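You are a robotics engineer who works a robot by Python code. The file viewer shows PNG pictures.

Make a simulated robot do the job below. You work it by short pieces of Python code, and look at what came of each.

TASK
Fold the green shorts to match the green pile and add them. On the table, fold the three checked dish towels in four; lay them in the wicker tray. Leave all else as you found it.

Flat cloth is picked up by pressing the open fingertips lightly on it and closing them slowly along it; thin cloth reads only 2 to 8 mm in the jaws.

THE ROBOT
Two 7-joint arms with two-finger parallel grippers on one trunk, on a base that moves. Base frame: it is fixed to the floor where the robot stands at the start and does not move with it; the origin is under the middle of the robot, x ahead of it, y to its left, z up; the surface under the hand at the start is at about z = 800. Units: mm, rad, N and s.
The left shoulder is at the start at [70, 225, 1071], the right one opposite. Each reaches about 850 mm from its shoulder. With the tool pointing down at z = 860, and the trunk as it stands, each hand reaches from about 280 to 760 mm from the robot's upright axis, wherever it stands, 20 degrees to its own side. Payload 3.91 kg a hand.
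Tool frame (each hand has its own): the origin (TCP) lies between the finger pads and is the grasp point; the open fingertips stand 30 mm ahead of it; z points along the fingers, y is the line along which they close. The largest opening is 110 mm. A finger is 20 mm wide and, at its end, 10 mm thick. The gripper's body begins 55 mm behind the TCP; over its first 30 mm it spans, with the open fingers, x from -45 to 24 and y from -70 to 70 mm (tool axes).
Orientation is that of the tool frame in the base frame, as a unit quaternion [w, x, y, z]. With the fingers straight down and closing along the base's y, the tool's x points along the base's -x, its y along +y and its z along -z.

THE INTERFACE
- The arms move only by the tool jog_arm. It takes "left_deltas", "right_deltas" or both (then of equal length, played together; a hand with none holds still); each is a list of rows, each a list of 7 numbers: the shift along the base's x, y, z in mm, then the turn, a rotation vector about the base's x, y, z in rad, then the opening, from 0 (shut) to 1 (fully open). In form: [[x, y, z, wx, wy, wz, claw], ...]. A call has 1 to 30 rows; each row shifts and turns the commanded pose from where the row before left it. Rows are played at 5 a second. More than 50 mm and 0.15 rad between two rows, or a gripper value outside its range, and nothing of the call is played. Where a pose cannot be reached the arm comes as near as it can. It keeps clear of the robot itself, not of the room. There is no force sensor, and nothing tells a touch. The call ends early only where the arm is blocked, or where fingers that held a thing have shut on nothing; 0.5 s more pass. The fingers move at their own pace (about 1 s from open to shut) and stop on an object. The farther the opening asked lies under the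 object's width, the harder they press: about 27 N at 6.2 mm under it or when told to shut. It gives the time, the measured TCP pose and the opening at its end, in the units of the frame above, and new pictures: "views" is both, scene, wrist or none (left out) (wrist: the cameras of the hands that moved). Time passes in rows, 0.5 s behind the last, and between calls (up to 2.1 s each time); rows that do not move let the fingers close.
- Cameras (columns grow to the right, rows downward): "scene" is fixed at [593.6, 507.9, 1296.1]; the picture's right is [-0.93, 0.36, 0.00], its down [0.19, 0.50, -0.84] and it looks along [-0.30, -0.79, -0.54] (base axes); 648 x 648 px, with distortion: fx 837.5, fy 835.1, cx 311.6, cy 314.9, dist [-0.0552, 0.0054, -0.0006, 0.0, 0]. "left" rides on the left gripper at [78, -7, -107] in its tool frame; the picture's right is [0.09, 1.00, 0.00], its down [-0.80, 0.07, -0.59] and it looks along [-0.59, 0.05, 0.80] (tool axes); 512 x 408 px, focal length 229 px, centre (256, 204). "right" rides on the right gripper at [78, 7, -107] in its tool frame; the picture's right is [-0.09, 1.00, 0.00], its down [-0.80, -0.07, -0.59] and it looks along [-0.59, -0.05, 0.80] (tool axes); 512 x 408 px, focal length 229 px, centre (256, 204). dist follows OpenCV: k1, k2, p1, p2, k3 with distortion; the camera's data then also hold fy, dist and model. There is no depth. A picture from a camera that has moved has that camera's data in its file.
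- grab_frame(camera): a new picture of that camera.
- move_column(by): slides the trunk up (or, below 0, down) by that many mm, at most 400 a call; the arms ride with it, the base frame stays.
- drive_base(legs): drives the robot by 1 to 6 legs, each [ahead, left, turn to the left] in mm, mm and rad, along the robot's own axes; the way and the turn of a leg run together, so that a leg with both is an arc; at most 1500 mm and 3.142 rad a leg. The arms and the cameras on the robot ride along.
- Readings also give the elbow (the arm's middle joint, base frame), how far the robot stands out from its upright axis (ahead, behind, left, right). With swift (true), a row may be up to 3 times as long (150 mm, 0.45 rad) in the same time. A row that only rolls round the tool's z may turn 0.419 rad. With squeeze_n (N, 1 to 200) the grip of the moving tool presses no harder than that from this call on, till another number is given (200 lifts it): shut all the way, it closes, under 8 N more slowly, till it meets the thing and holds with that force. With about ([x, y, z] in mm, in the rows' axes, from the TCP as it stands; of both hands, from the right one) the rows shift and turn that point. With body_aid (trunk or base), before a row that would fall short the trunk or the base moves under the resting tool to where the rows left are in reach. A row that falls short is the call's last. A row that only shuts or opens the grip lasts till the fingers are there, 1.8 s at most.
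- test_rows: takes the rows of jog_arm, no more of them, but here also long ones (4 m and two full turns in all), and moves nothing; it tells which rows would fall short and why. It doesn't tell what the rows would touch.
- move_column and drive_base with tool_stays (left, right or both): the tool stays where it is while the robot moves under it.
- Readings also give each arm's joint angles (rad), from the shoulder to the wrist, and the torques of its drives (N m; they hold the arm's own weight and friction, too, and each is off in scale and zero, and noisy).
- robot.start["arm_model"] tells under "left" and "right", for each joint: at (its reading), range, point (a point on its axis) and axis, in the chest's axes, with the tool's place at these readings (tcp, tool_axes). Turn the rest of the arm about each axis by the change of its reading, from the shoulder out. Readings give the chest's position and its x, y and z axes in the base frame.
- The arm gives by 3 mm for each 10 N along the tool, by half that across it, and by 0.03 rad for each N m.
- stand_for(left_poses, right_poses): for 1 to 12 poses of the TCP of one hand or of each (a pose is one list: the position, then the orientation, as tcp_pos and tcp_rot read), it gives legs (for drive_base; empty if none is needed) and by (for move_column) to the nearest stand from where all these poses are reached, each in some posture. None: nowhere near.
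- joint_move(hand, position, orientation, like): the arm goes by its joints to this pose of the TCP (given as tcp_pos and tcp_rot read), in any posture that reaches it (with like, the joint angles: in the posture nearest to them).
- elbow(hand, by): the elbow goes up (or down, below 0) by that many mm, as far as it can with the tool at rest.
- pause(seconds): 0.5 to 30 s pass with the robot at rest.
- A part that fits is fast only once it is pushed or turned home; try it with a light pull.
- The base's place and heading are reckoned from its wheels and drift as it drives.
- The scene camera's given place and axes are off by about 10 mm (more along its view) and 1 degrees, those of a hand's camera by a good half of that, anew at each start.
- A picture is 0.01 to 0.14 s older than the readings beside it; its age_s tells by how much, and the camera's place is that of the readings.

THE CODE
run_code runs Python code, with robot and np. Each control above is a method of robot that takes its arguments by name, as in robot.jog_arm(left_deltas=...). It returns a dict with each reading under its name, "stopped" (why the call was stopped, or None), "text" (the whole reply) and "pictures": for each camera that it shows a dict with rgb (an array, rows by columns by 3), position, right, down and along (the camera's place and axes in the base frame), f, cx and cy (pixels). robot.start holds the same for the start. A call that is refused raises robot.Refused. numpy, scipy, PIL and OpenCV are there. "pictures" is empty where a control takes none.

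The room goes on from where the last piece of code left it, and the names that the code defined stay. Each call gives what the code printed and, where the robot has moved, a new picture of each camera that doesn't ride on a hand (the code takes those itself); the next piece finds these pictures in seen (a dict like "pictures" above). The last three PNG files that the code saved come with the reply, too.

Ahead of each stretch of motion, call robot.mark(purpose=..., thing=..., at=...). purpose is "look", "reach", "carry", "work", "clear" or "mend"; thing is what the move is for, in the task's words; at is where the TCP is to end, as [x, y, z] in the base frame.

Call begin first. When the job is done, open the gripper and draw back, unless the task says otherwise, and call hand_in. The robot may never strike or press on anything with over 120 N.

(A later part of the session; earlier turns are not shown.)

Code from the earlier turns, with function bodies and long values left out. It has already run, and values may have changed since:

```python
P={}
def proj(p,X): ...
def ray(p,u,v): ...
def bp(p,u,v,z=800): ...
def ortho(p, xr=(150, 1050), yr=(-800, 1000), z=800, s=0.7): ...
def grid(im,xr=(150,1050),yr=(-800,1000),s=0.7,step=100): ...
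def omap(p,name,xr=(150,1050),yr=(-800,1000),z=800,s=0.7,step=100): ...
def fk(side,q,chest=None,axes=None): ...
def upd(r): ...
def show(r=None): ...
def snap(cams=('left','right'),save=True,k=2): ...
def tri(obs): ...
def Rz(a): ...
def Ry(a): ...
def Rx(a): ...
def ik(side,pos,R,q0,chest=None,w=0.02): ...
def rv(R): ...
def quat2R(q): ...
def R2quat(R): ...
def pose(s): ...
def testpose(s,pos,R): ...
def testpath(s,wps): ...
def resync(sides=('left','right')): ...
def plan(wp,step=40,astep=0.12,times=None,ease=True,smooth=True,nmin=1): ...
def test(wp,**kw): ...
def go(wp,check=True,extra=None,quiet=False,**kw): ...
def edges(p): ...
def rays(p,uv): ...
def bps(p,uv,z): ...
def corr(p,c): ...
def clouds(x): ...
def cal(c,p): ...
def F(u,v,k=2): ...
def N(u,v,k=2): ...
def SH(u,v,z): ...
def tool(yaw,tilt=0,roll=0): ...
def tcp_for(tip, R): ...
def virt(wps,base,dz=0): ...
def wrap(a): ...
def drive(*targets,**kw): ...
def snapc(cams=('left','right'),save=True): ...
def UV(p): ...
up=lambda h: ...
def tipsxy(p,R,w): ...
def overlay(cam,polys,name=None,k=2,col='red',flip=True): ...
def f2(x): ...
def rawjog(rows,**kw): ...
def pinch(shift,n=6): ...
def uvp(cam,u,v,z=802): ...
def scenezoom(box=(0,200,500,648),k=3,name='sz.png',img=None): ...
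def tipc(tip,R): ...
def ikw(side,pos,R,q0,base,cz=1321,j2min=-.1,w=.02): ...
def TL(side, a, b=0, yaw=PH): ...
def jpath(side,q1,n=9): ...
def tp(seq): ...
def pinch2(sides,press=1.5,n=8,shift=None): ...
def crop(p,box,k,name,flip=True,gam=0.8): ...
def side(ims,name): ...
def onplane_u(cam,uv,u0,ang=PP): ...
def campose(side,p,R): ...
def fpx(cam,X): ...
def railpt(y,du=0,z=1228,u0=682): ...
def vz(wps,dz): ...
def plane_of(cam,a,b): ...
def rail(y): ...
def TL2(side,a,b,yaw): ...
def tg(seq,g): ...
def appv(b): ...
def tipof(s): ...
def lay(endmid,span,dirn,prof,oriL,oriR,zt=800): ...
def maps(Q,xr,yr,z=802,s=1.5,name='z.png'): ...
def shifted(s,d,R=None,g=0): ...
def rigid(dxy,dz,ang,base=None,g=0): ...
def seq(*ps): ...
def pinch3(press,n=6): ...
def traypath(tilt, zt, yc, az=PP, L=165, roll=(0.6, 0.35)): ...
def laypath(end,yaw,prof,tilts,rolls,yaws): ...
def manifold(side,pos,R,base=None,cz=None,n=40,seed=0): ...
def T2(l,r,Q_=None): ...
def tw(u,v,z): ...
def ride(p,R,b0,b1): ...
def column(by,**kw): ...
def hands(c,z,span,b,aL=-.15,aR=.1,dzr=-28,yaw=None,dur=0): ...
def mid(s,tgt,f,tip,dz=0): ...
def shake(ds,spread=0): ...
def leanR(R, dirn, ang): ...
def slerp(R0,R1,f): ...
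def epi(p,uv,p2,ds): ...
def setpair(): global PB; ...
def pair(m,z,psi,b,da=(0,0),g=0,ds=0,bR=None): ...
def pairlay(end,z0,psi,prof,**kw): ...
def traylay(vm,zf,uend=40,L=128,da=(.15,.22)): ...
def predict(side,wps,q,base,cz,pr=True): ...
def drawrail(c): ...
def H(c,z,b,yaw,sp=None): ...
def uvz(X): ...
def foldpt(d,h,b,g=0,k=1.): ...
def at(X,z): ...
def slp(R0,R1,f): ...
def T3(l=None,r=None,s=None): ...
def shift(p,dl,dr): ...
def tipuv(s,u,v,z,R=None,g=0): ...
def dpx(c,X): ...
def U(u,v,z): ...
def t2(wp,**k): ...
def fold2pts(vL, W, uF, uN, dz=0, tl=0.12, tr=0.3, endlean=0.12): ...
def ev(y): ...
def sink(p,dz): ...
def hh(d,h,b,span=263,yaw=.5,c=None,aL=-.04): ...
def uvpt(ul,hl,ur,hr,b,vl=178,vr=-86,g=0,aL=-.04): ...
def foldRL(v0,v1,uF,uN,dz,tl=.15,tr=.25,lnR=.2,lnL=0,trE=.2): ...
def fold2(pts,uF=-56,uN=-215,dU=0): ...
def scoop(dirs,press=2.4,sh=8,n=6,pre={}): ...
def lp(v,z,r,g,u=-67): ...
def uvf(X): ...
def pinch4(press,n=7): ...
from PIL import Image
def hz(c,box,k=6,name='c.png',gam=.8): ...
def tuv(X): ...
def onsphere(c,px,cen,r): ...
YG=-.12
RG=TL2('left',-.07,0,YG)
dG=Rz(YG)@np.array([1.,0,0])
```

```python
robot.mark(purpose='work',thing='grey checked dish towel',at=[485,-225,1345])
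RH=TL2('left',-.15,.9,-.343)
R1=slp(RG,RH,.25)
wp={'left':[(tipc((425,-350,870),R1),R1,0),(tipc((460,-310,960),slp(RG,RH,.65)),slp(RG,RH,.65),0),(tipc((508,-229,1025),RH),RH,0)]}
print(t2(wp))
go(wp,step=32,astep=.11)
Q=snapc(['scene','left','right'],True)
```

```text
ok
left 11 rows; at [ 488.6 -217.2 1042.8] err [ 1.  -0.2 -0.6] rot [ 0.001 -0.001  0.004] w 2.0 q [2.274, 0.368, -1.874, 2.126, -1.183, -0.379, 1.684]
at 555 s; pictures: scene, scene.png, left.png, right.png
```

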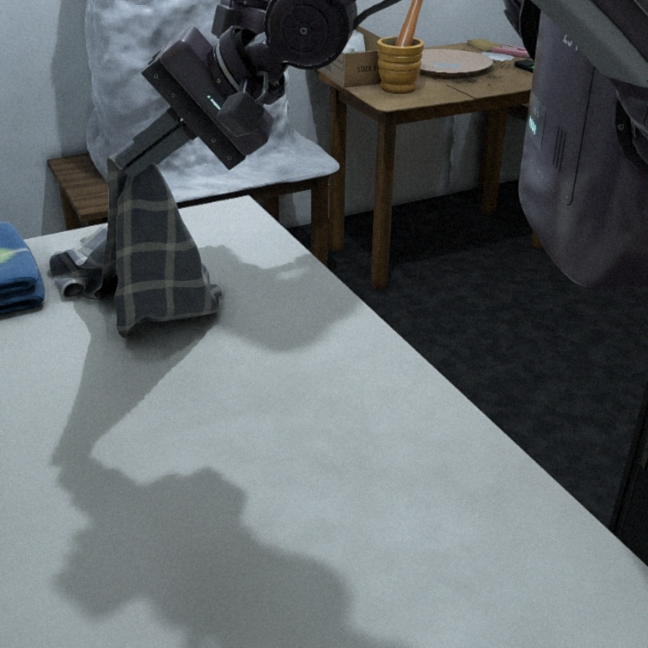

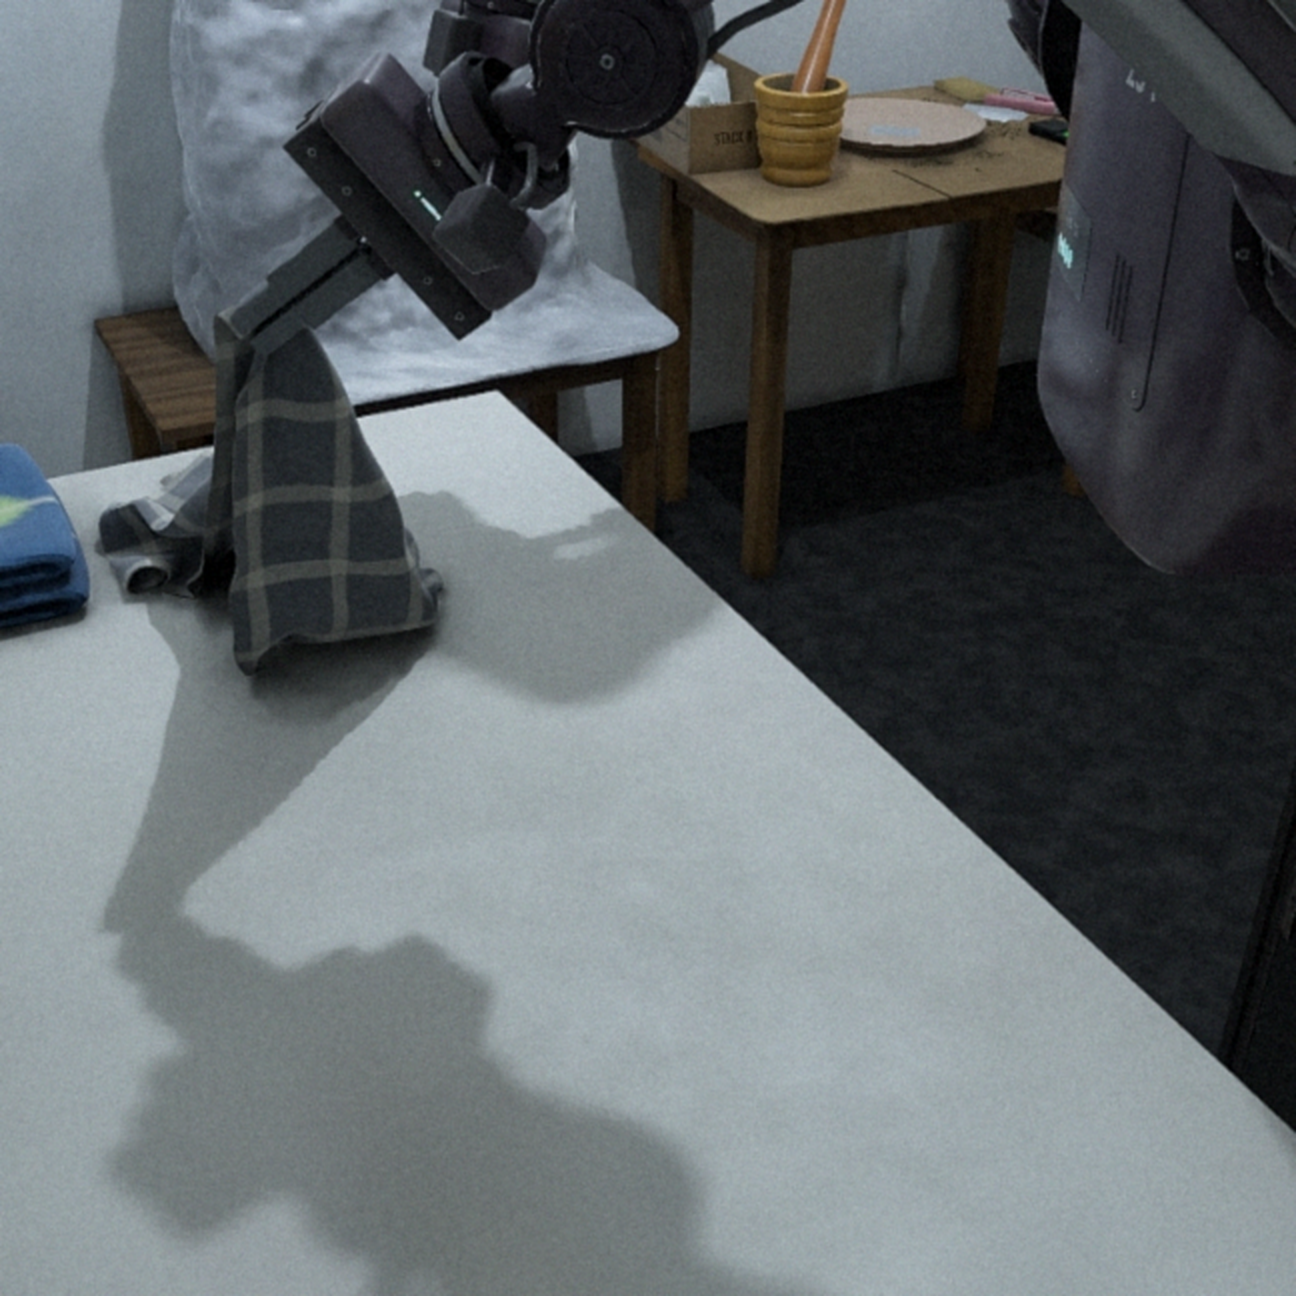

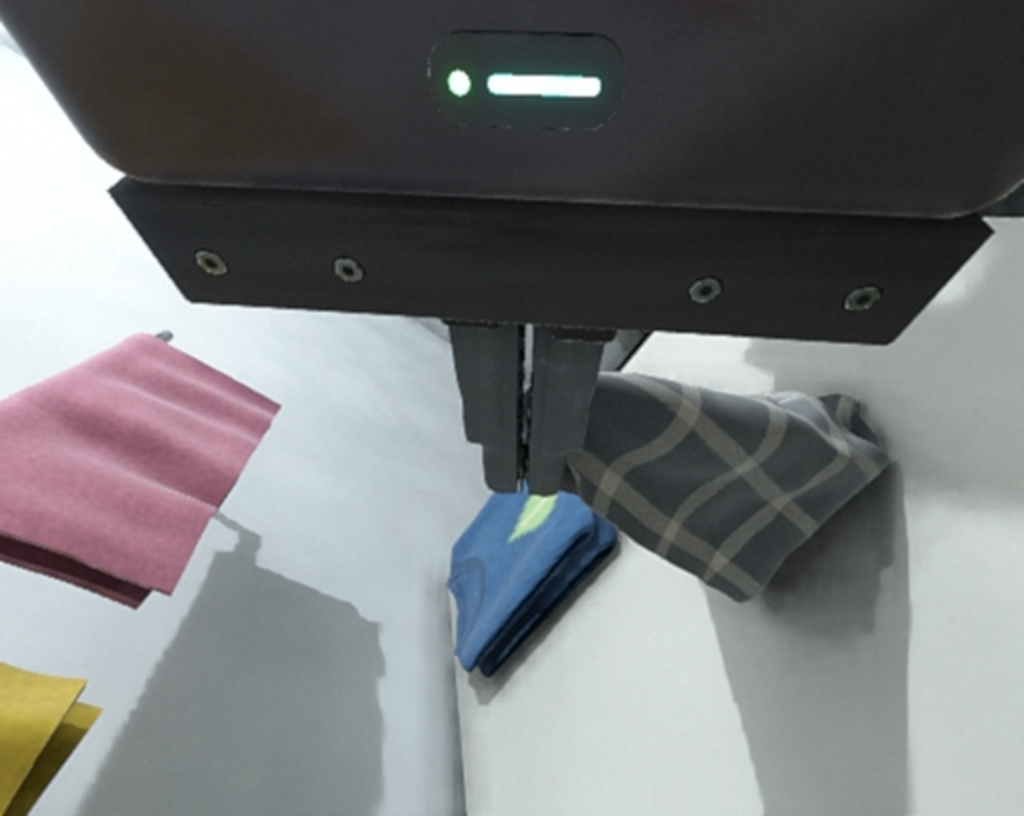

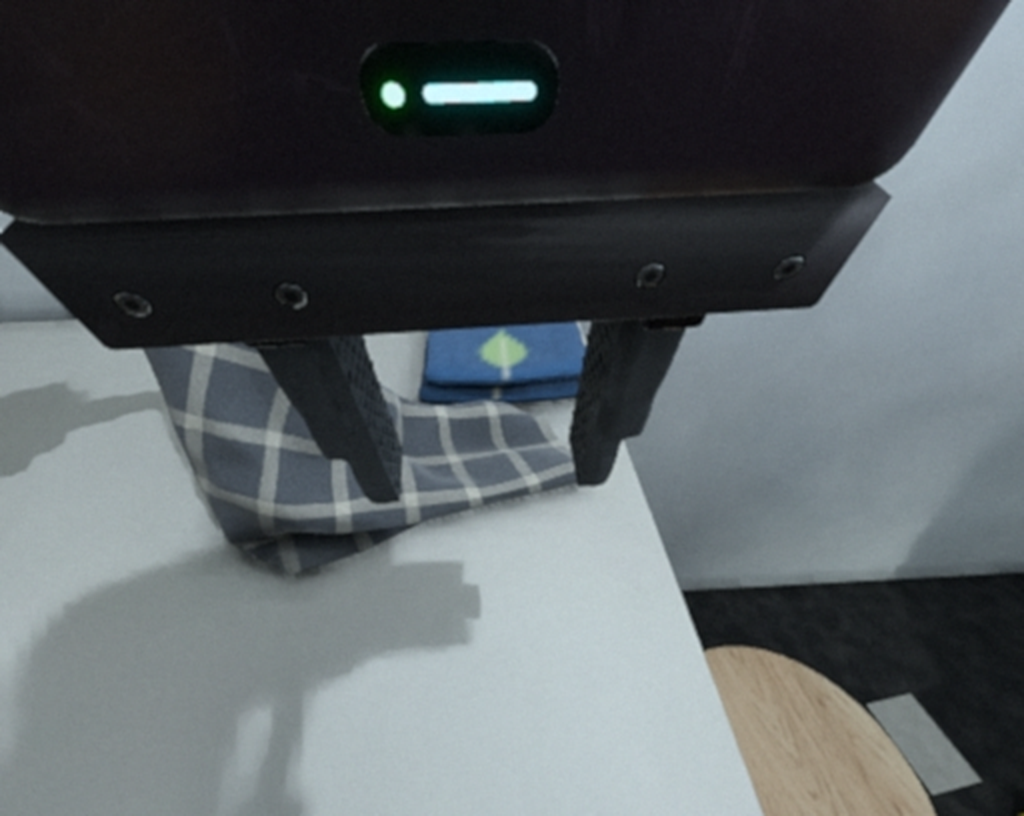

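```python
column(305,tool_stays='right')
show()
Q=snapc(['scene','left','right'],True)
```

```text
chest [17.7, -59.7, 1431.5] stopped None [('left', array([0., 0., 0.])), ('right', array([0., 0., 0.]))]
left [488.5, -217.2, 1348.1] [0.393, 0.752, 0.492, 0.196] w 2.0 q [2.276, 0.37, -1.874, 2.131, -1.183, -0.377, 1.689]
right [325.4, -495.1, 999.2] [0.149, -0.074, 0.986, 0.01] w 56.0 q [1.766, 1.141, -2.475, 1.89, -0.548, -0.183, 1.698]
base [9.1, -56.0, -0.333] chest [17.7, -59.7, 1431.5] t 560.2 stopped None
at 564 s; pictures: scene, scene.png, left.png, right.png
```

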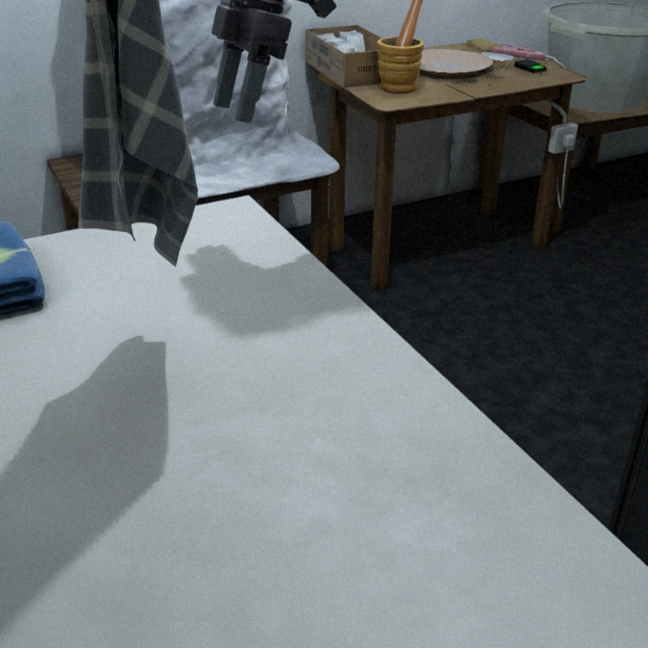

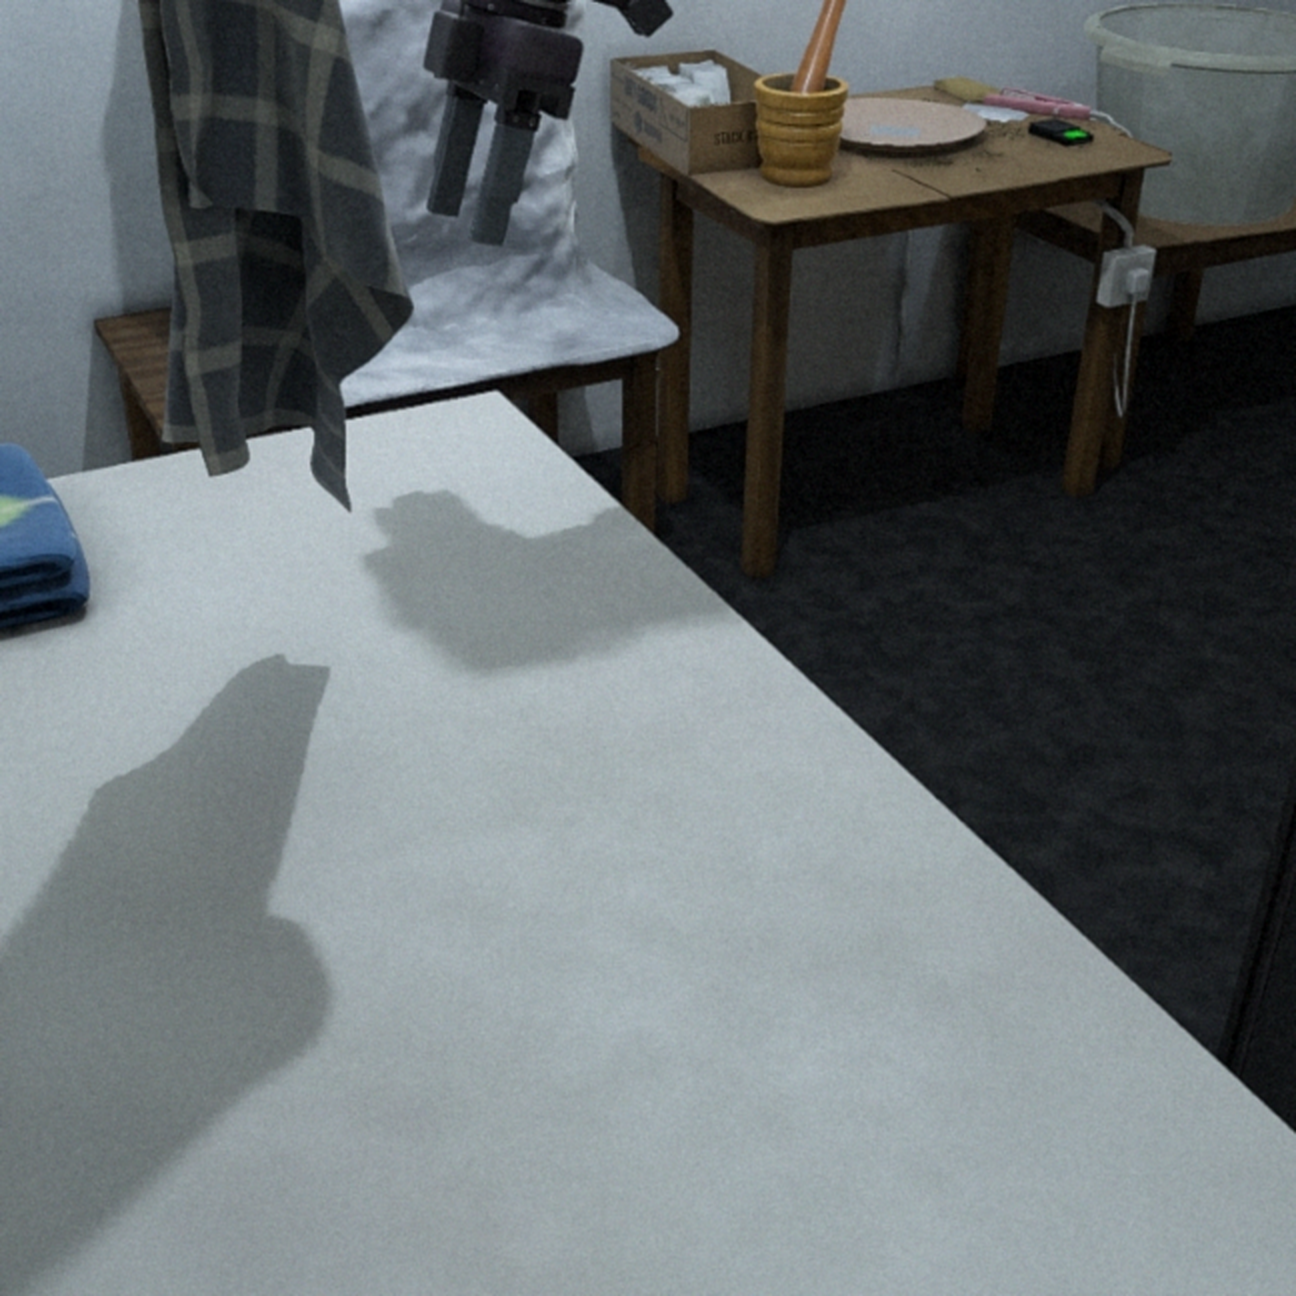

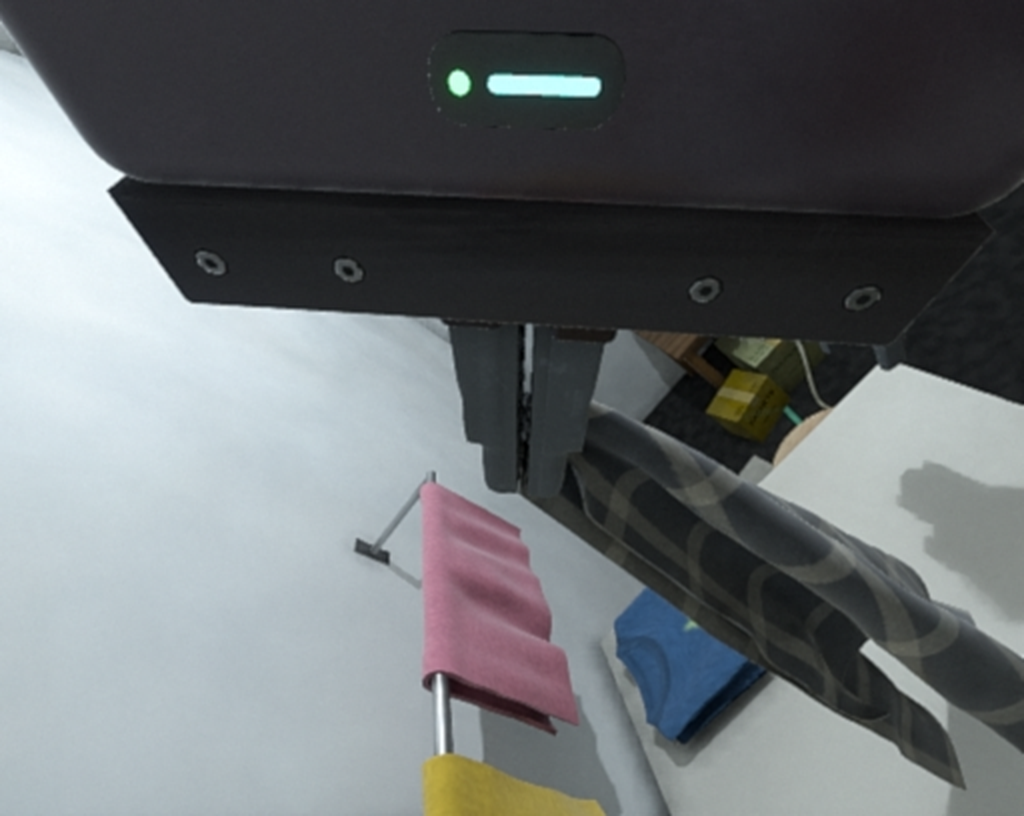

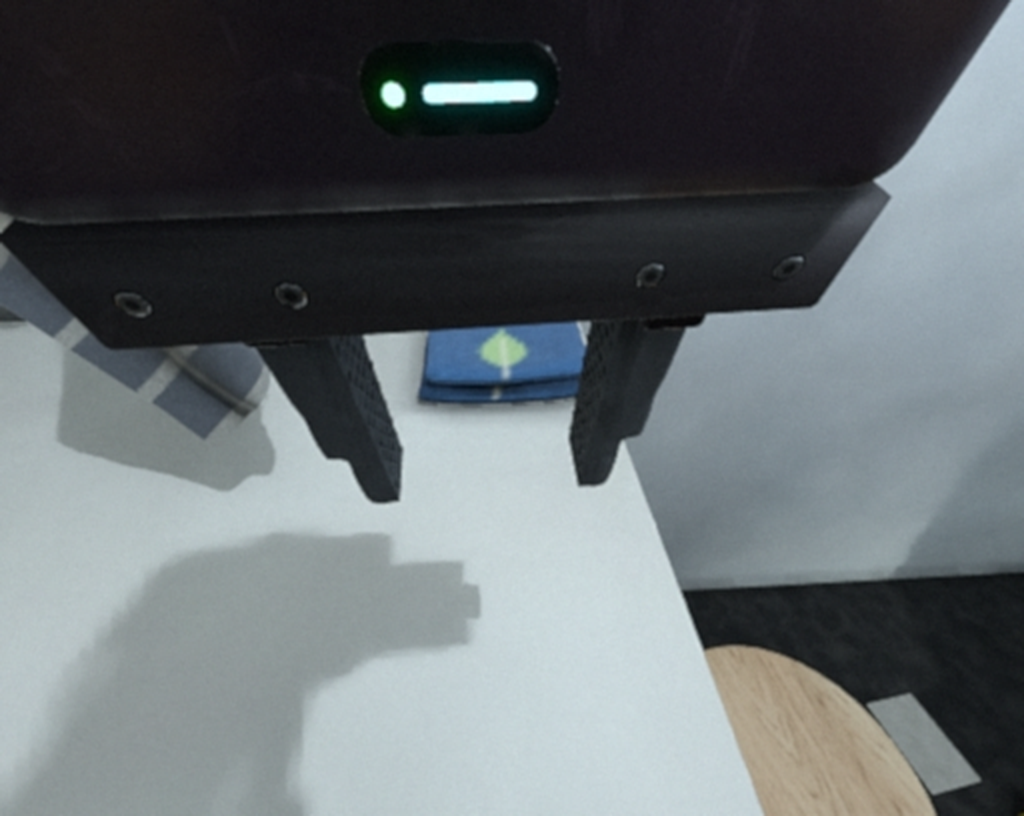

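```python
Q=snapc(['scene','left'],True)
scenezoom((40,0,240,280),4,'c.png',img=P['scene'])
```

```text
at 565 s; pictures: scene.png, left.png, c.png
```

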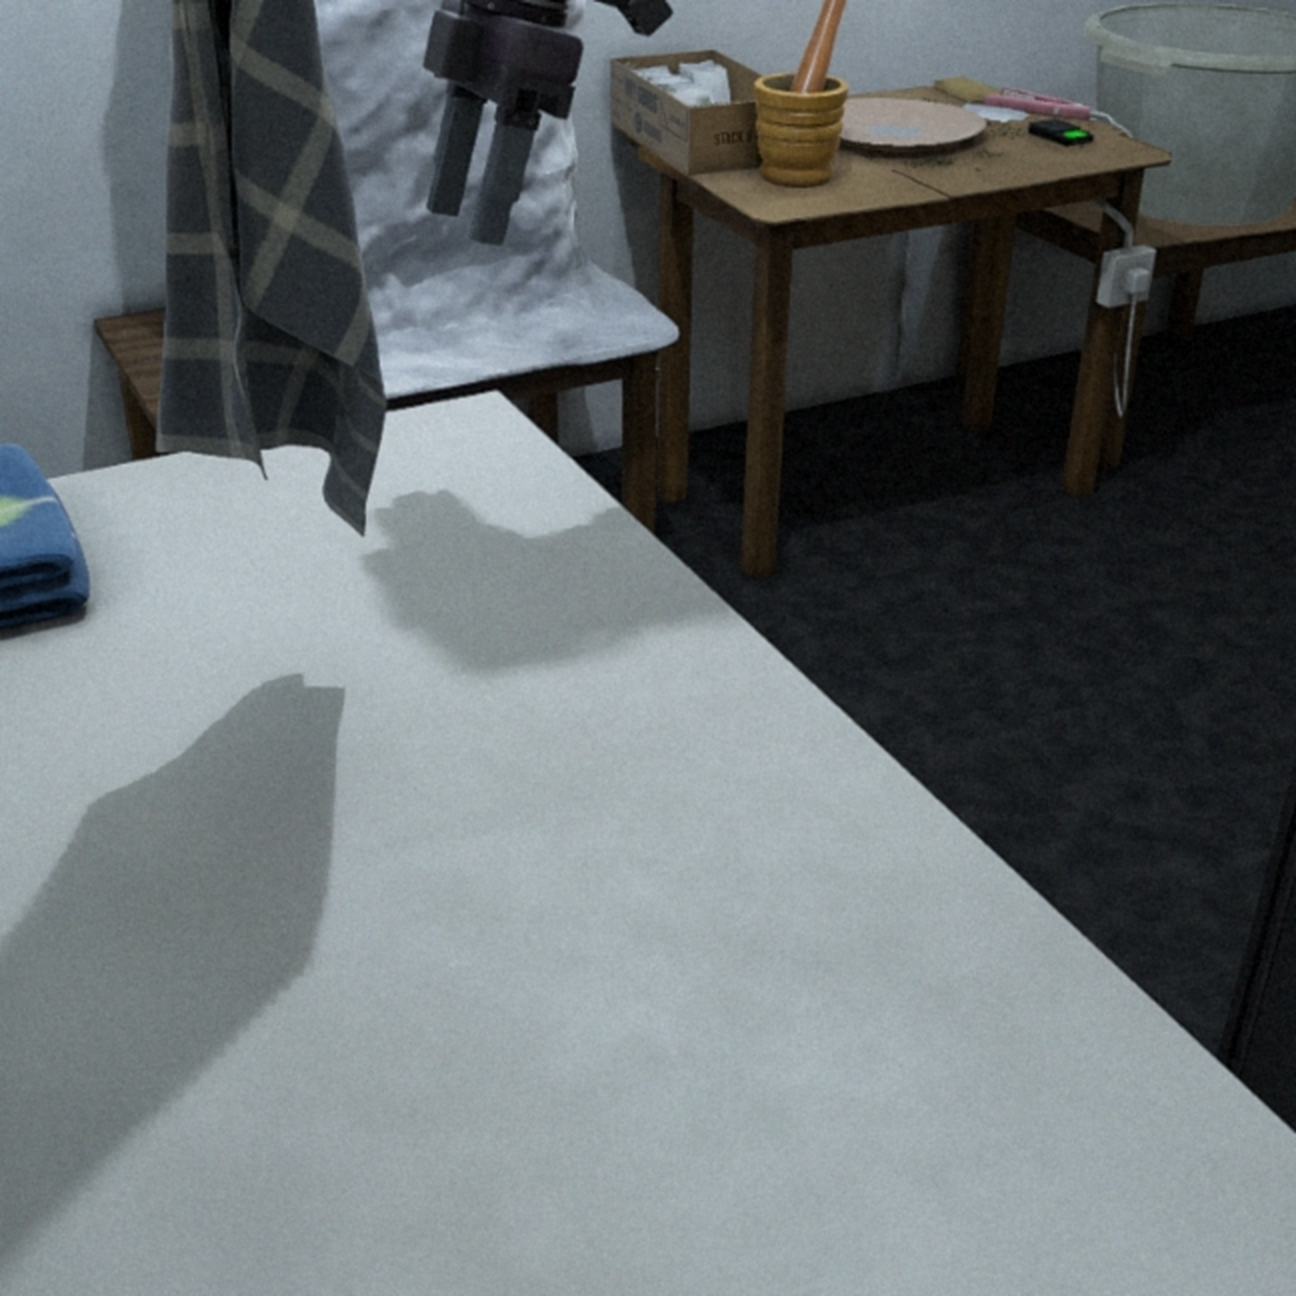

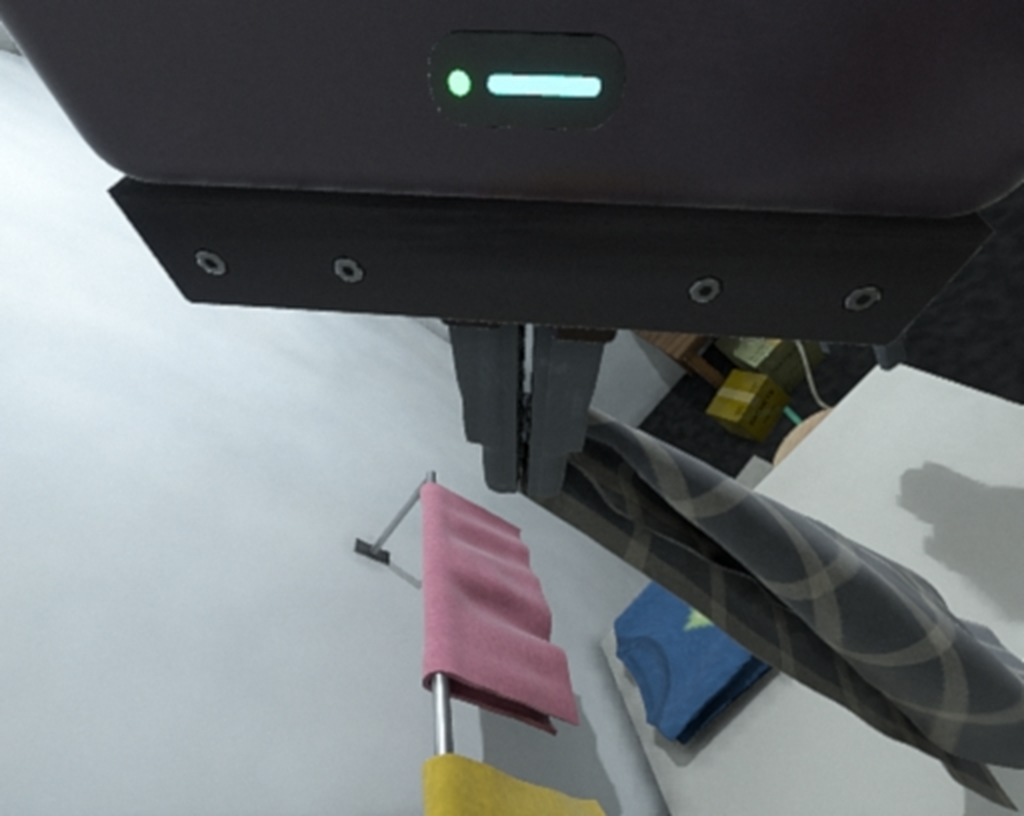

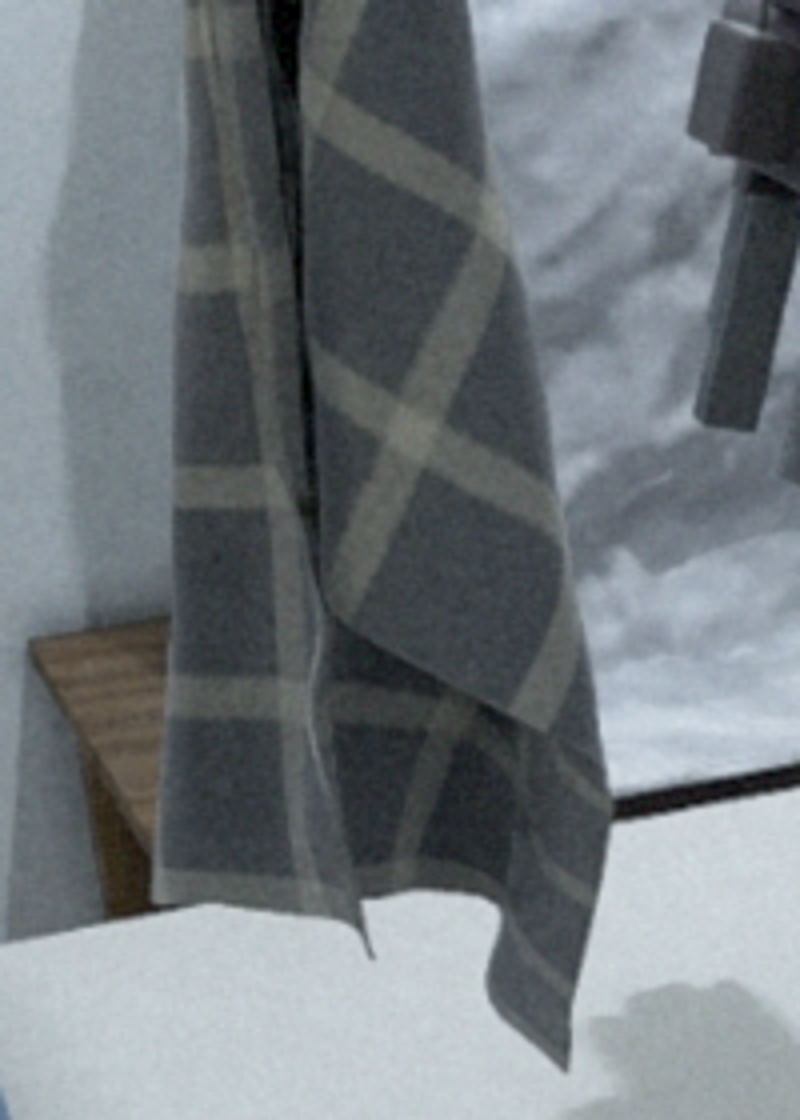

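```python
upd(robot.pause(seconds=3))
ims=[]
for i in range(3):
    Q=snapc(['scene'],False); ims.append(P['scene']['rgb'][0:290,50:230])
a=np.concatenate(ims,1).astype(float); a=(255*(a/255)**.65).astype('u1')
Image.fromarray(a).resize((a.shape[1]*3,a.shape[0]*3),Image.BICUBIC).save('c.png')
Q=snapc(['scene','left'],False)
crop(P['left'],(480,380,1024,816),2,'d.png',gam=.55)
```

```text
at 568 s; pictures: scene, c.png, d.png
```

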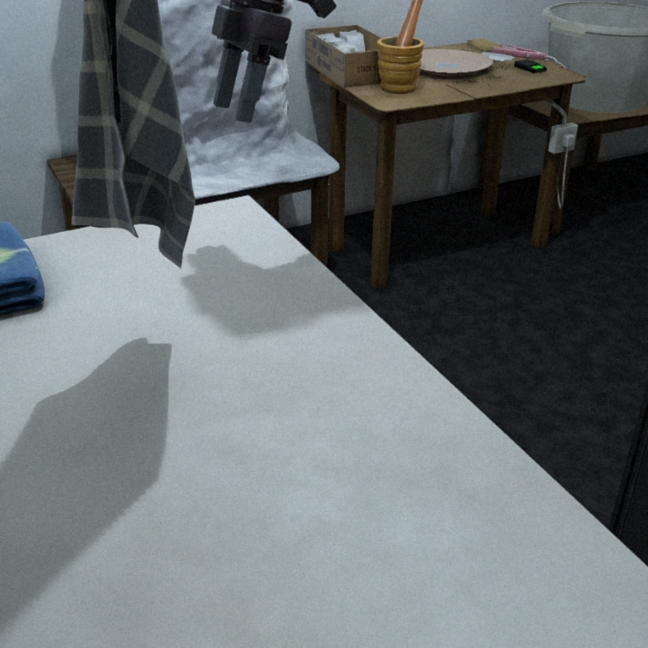

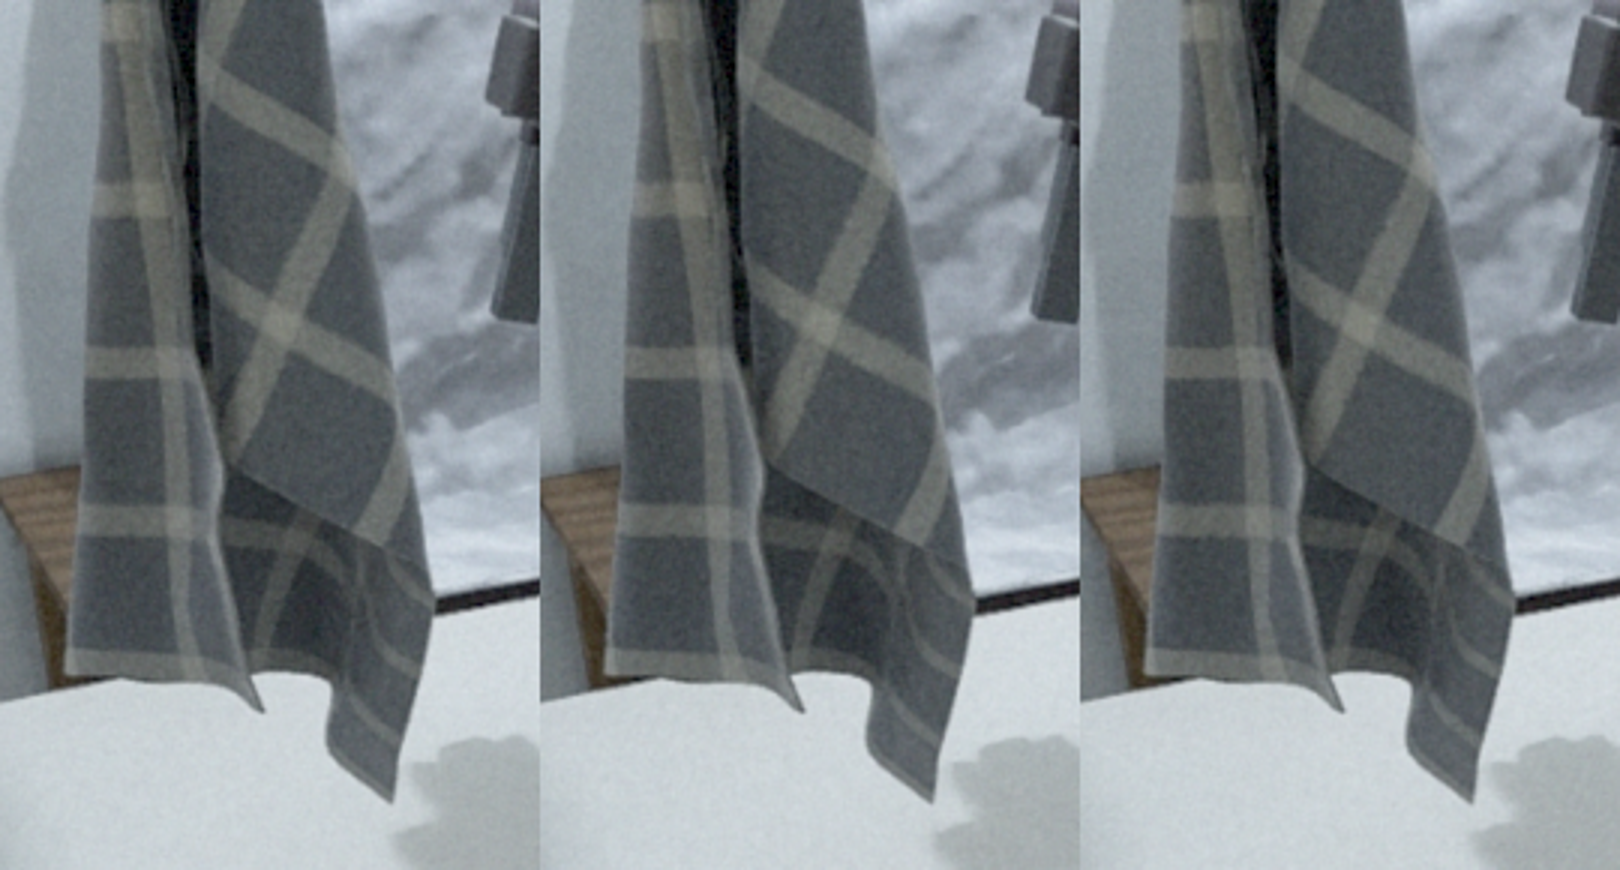

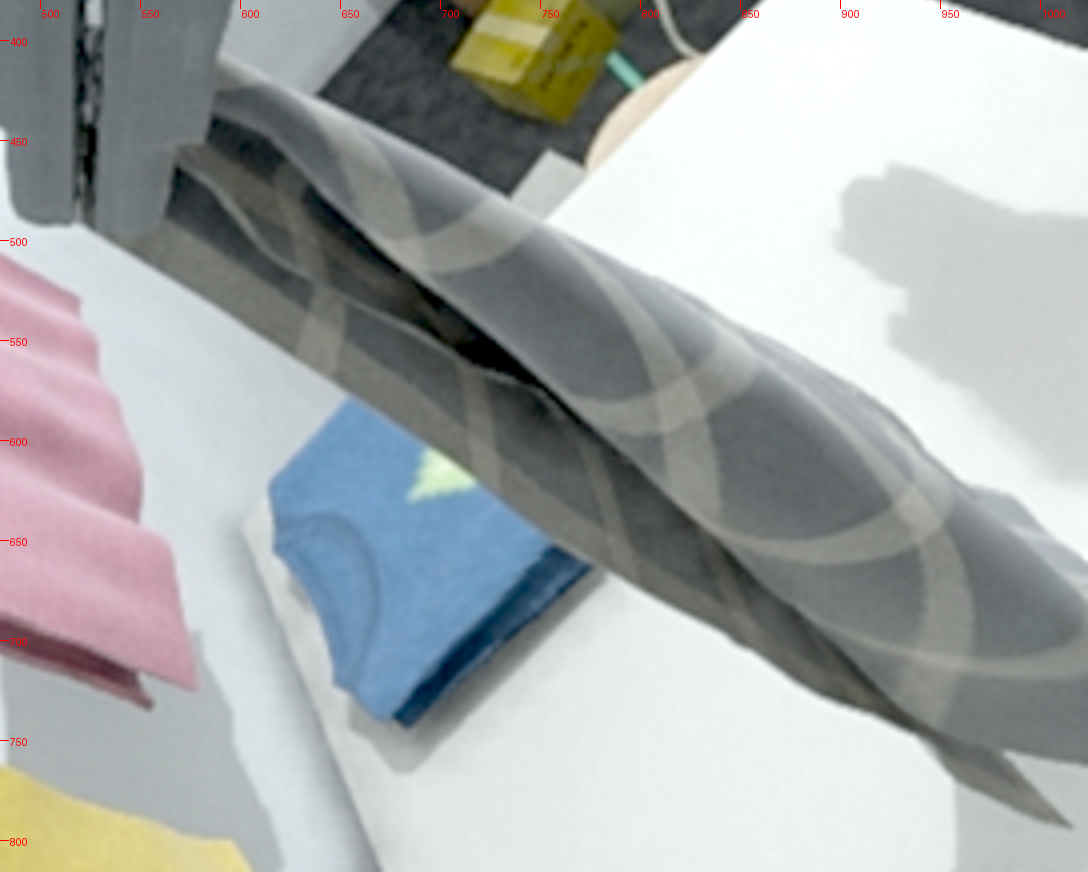

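```python
show()
Q=snapc(['scene','left','right'],True)
print('tip',tipof('left'))
print('D',T3(l=(1015,793),s=(275,474)))
for a,b,y in [(.3,.25,-.343),(.35,.5,-.343),(.2,.1,.3),(.3,.2,.6),(0,.1,-.343),(.4,.9,-.343)]:
    R=TL2('left',a,b,y); print(a,b,y,t2({'left':[(tipc((508,-215,1320),R),R,0)]}))
```

```text
left [488.4, -217.2, 1348.2] [0.393, 0.752, 0.492, 0.196] w 2.0 q [2.276, 0.37, -1.873, 2.129, -1.185, -0.377, 1.689]
right [325.2, -495.0, 999.5] [0.149, -0.074, 0.986, 0.01] w 56.0 q [1.766, 1.143, -2.475, 1.89, -0.55, -0.183, 1.698]
base [9.1, -56.0, -0.333] chest [17.6, -59.7, 1431.3] t 568.3 stopped None
tip [ 508.936 -229.141 1329.667]
D (array([ 510.1, -190.8,  966.4]), 0.6)
0.3 0.25 -0.343 ok
0.35 0.5 -0.343 ok
0.2 0.1 0.3 ok
0.3 0.2 0.6 13 rows: left hand would fall short: row 10, 11, 12, 13 (row 10: the arm would meet the robot's body; short by 1.0 mm and 0.052 rad; no clear posture reaches the last pose from here; it does with the base 100.0 mm ahead and 0.0 to
0 0.1 -0.343 ok
0.4 0.9 -0.343 ok
at 568 s; pictures: scene, scene.png, left.png, right.png
```

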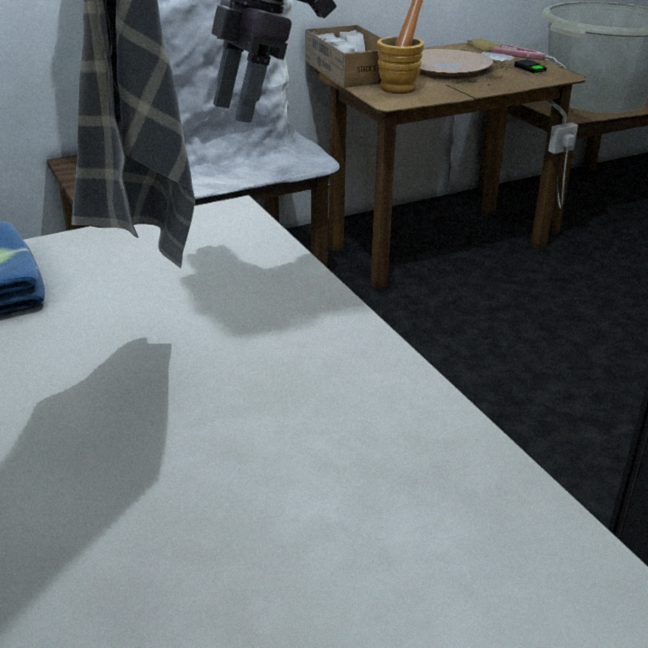

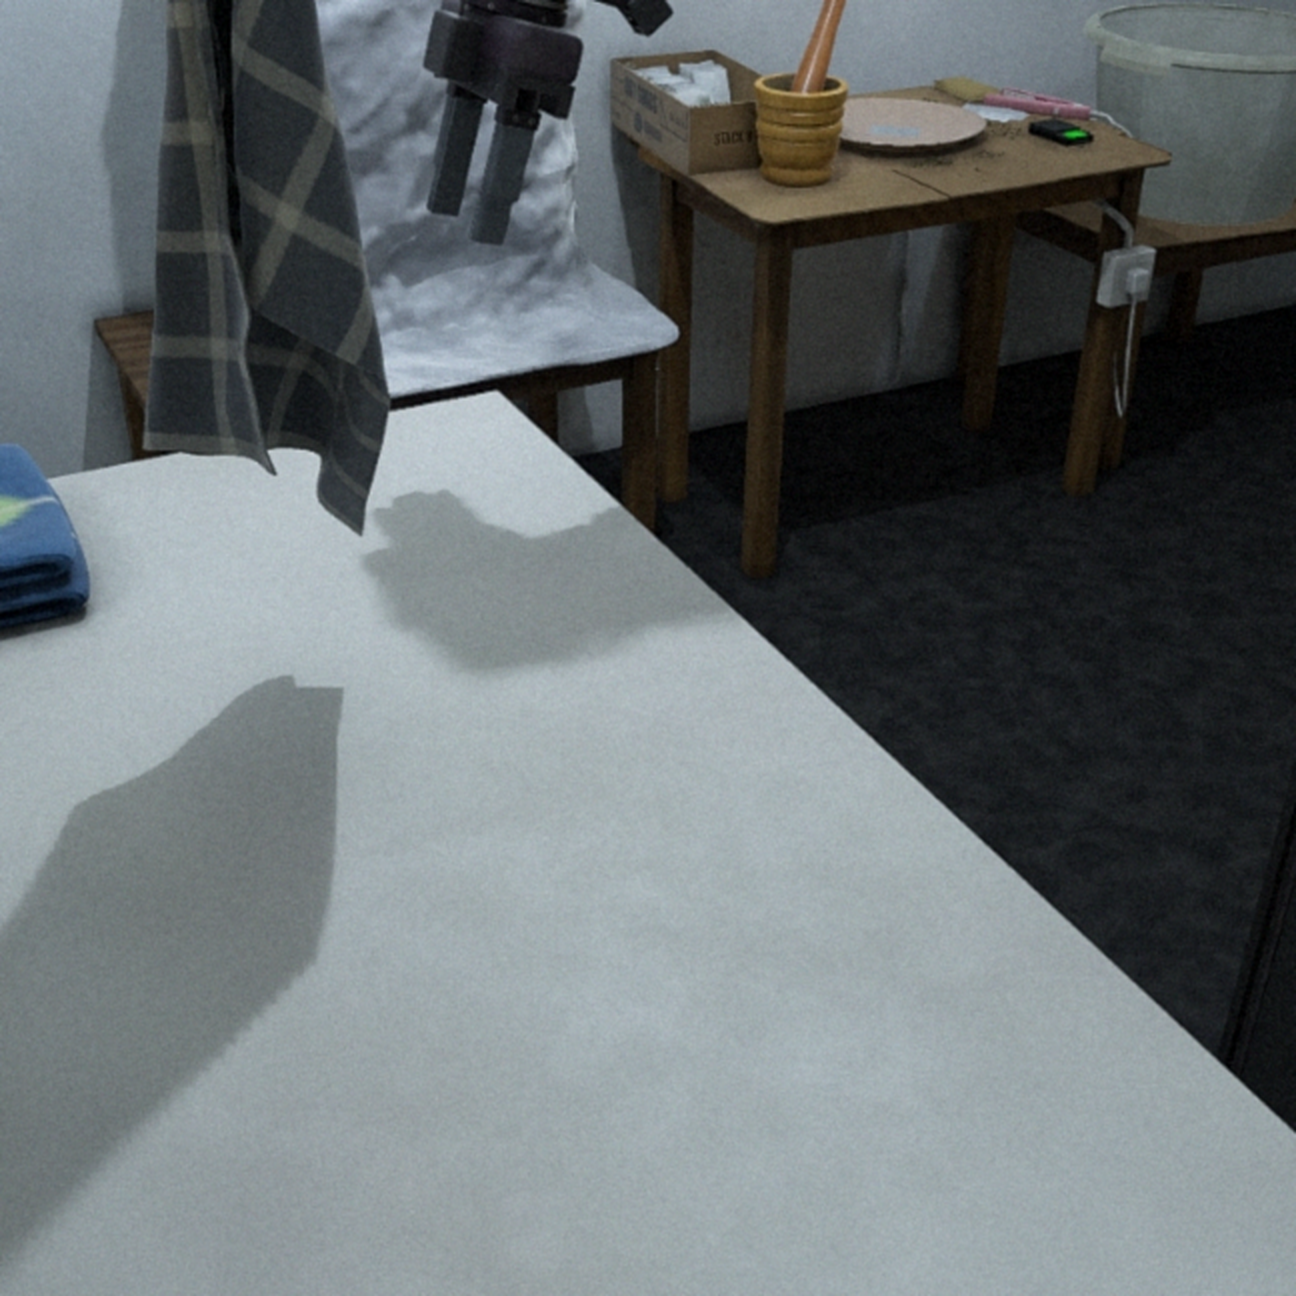

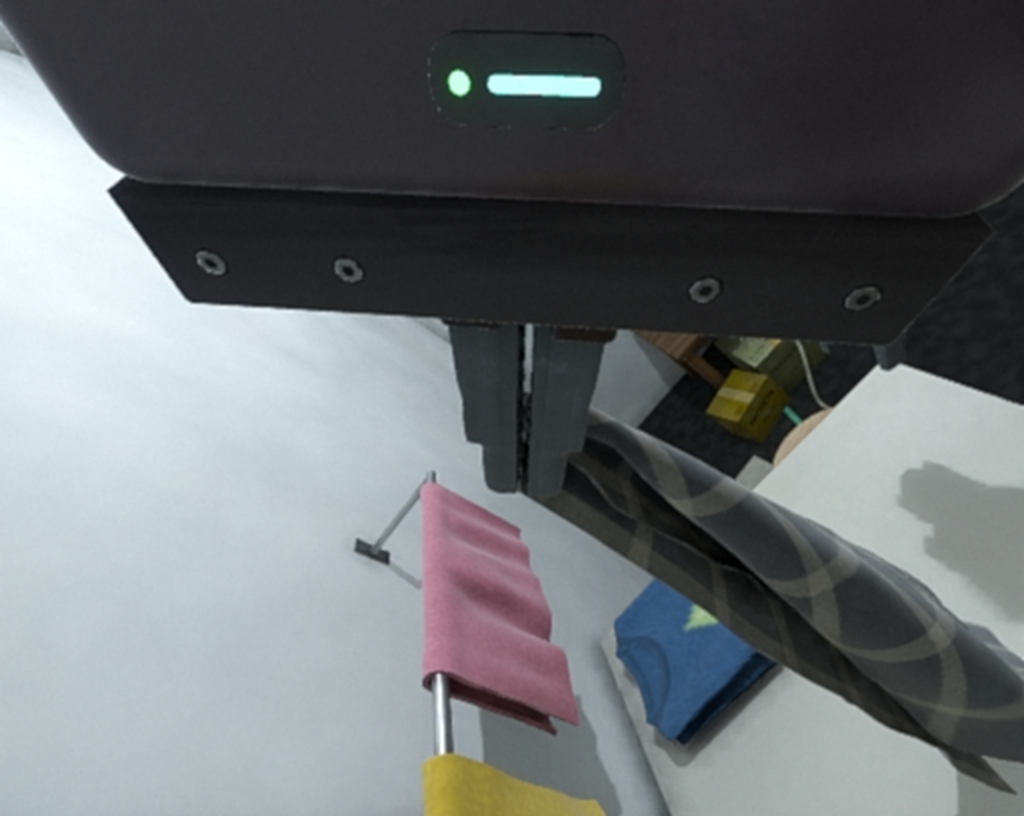

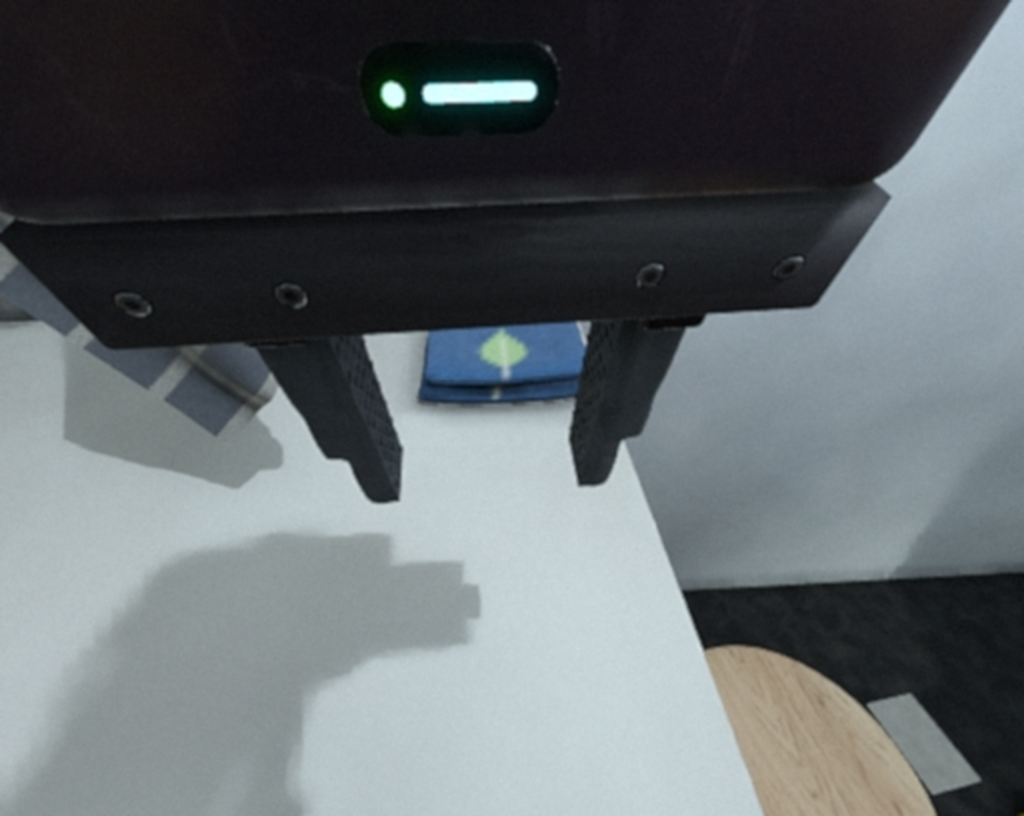

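```python
Cc,e=T3(r=(217,436),s=(361,534)); print('C',Cc,e,np.linalg.norm(Cc-tipof('left')))
robot.mark(purpose='work',thing='grey checked dish towel',at=[505,-225,1340])
R=TL2('left',.3,.25,-.343)
go({'left':[(tipc((508,-215,1310),R),R,0)]},step=30,astep=.13)
upd(robot.pause(seconds=1.5))
Q=snapc(['scene','left'],True)
scenezoom((30,0,260,300),4,'c.png',img=P['scene'])
```

```text
C [ 455.5 -286.3  876.9] 0.4 459.4784117185031
left 8 rows; at [ 498.1 -220.8 1336.7] err [-0.2  0.2 -1.1] rot [-0.004 -0.     0.001] w 2.0 q [2.45, -0.159, -2.196, 1.461, -1.272, 0.675, 1.415]
at 573 s; pictures: scene, scene.png, left.png, c.png
```

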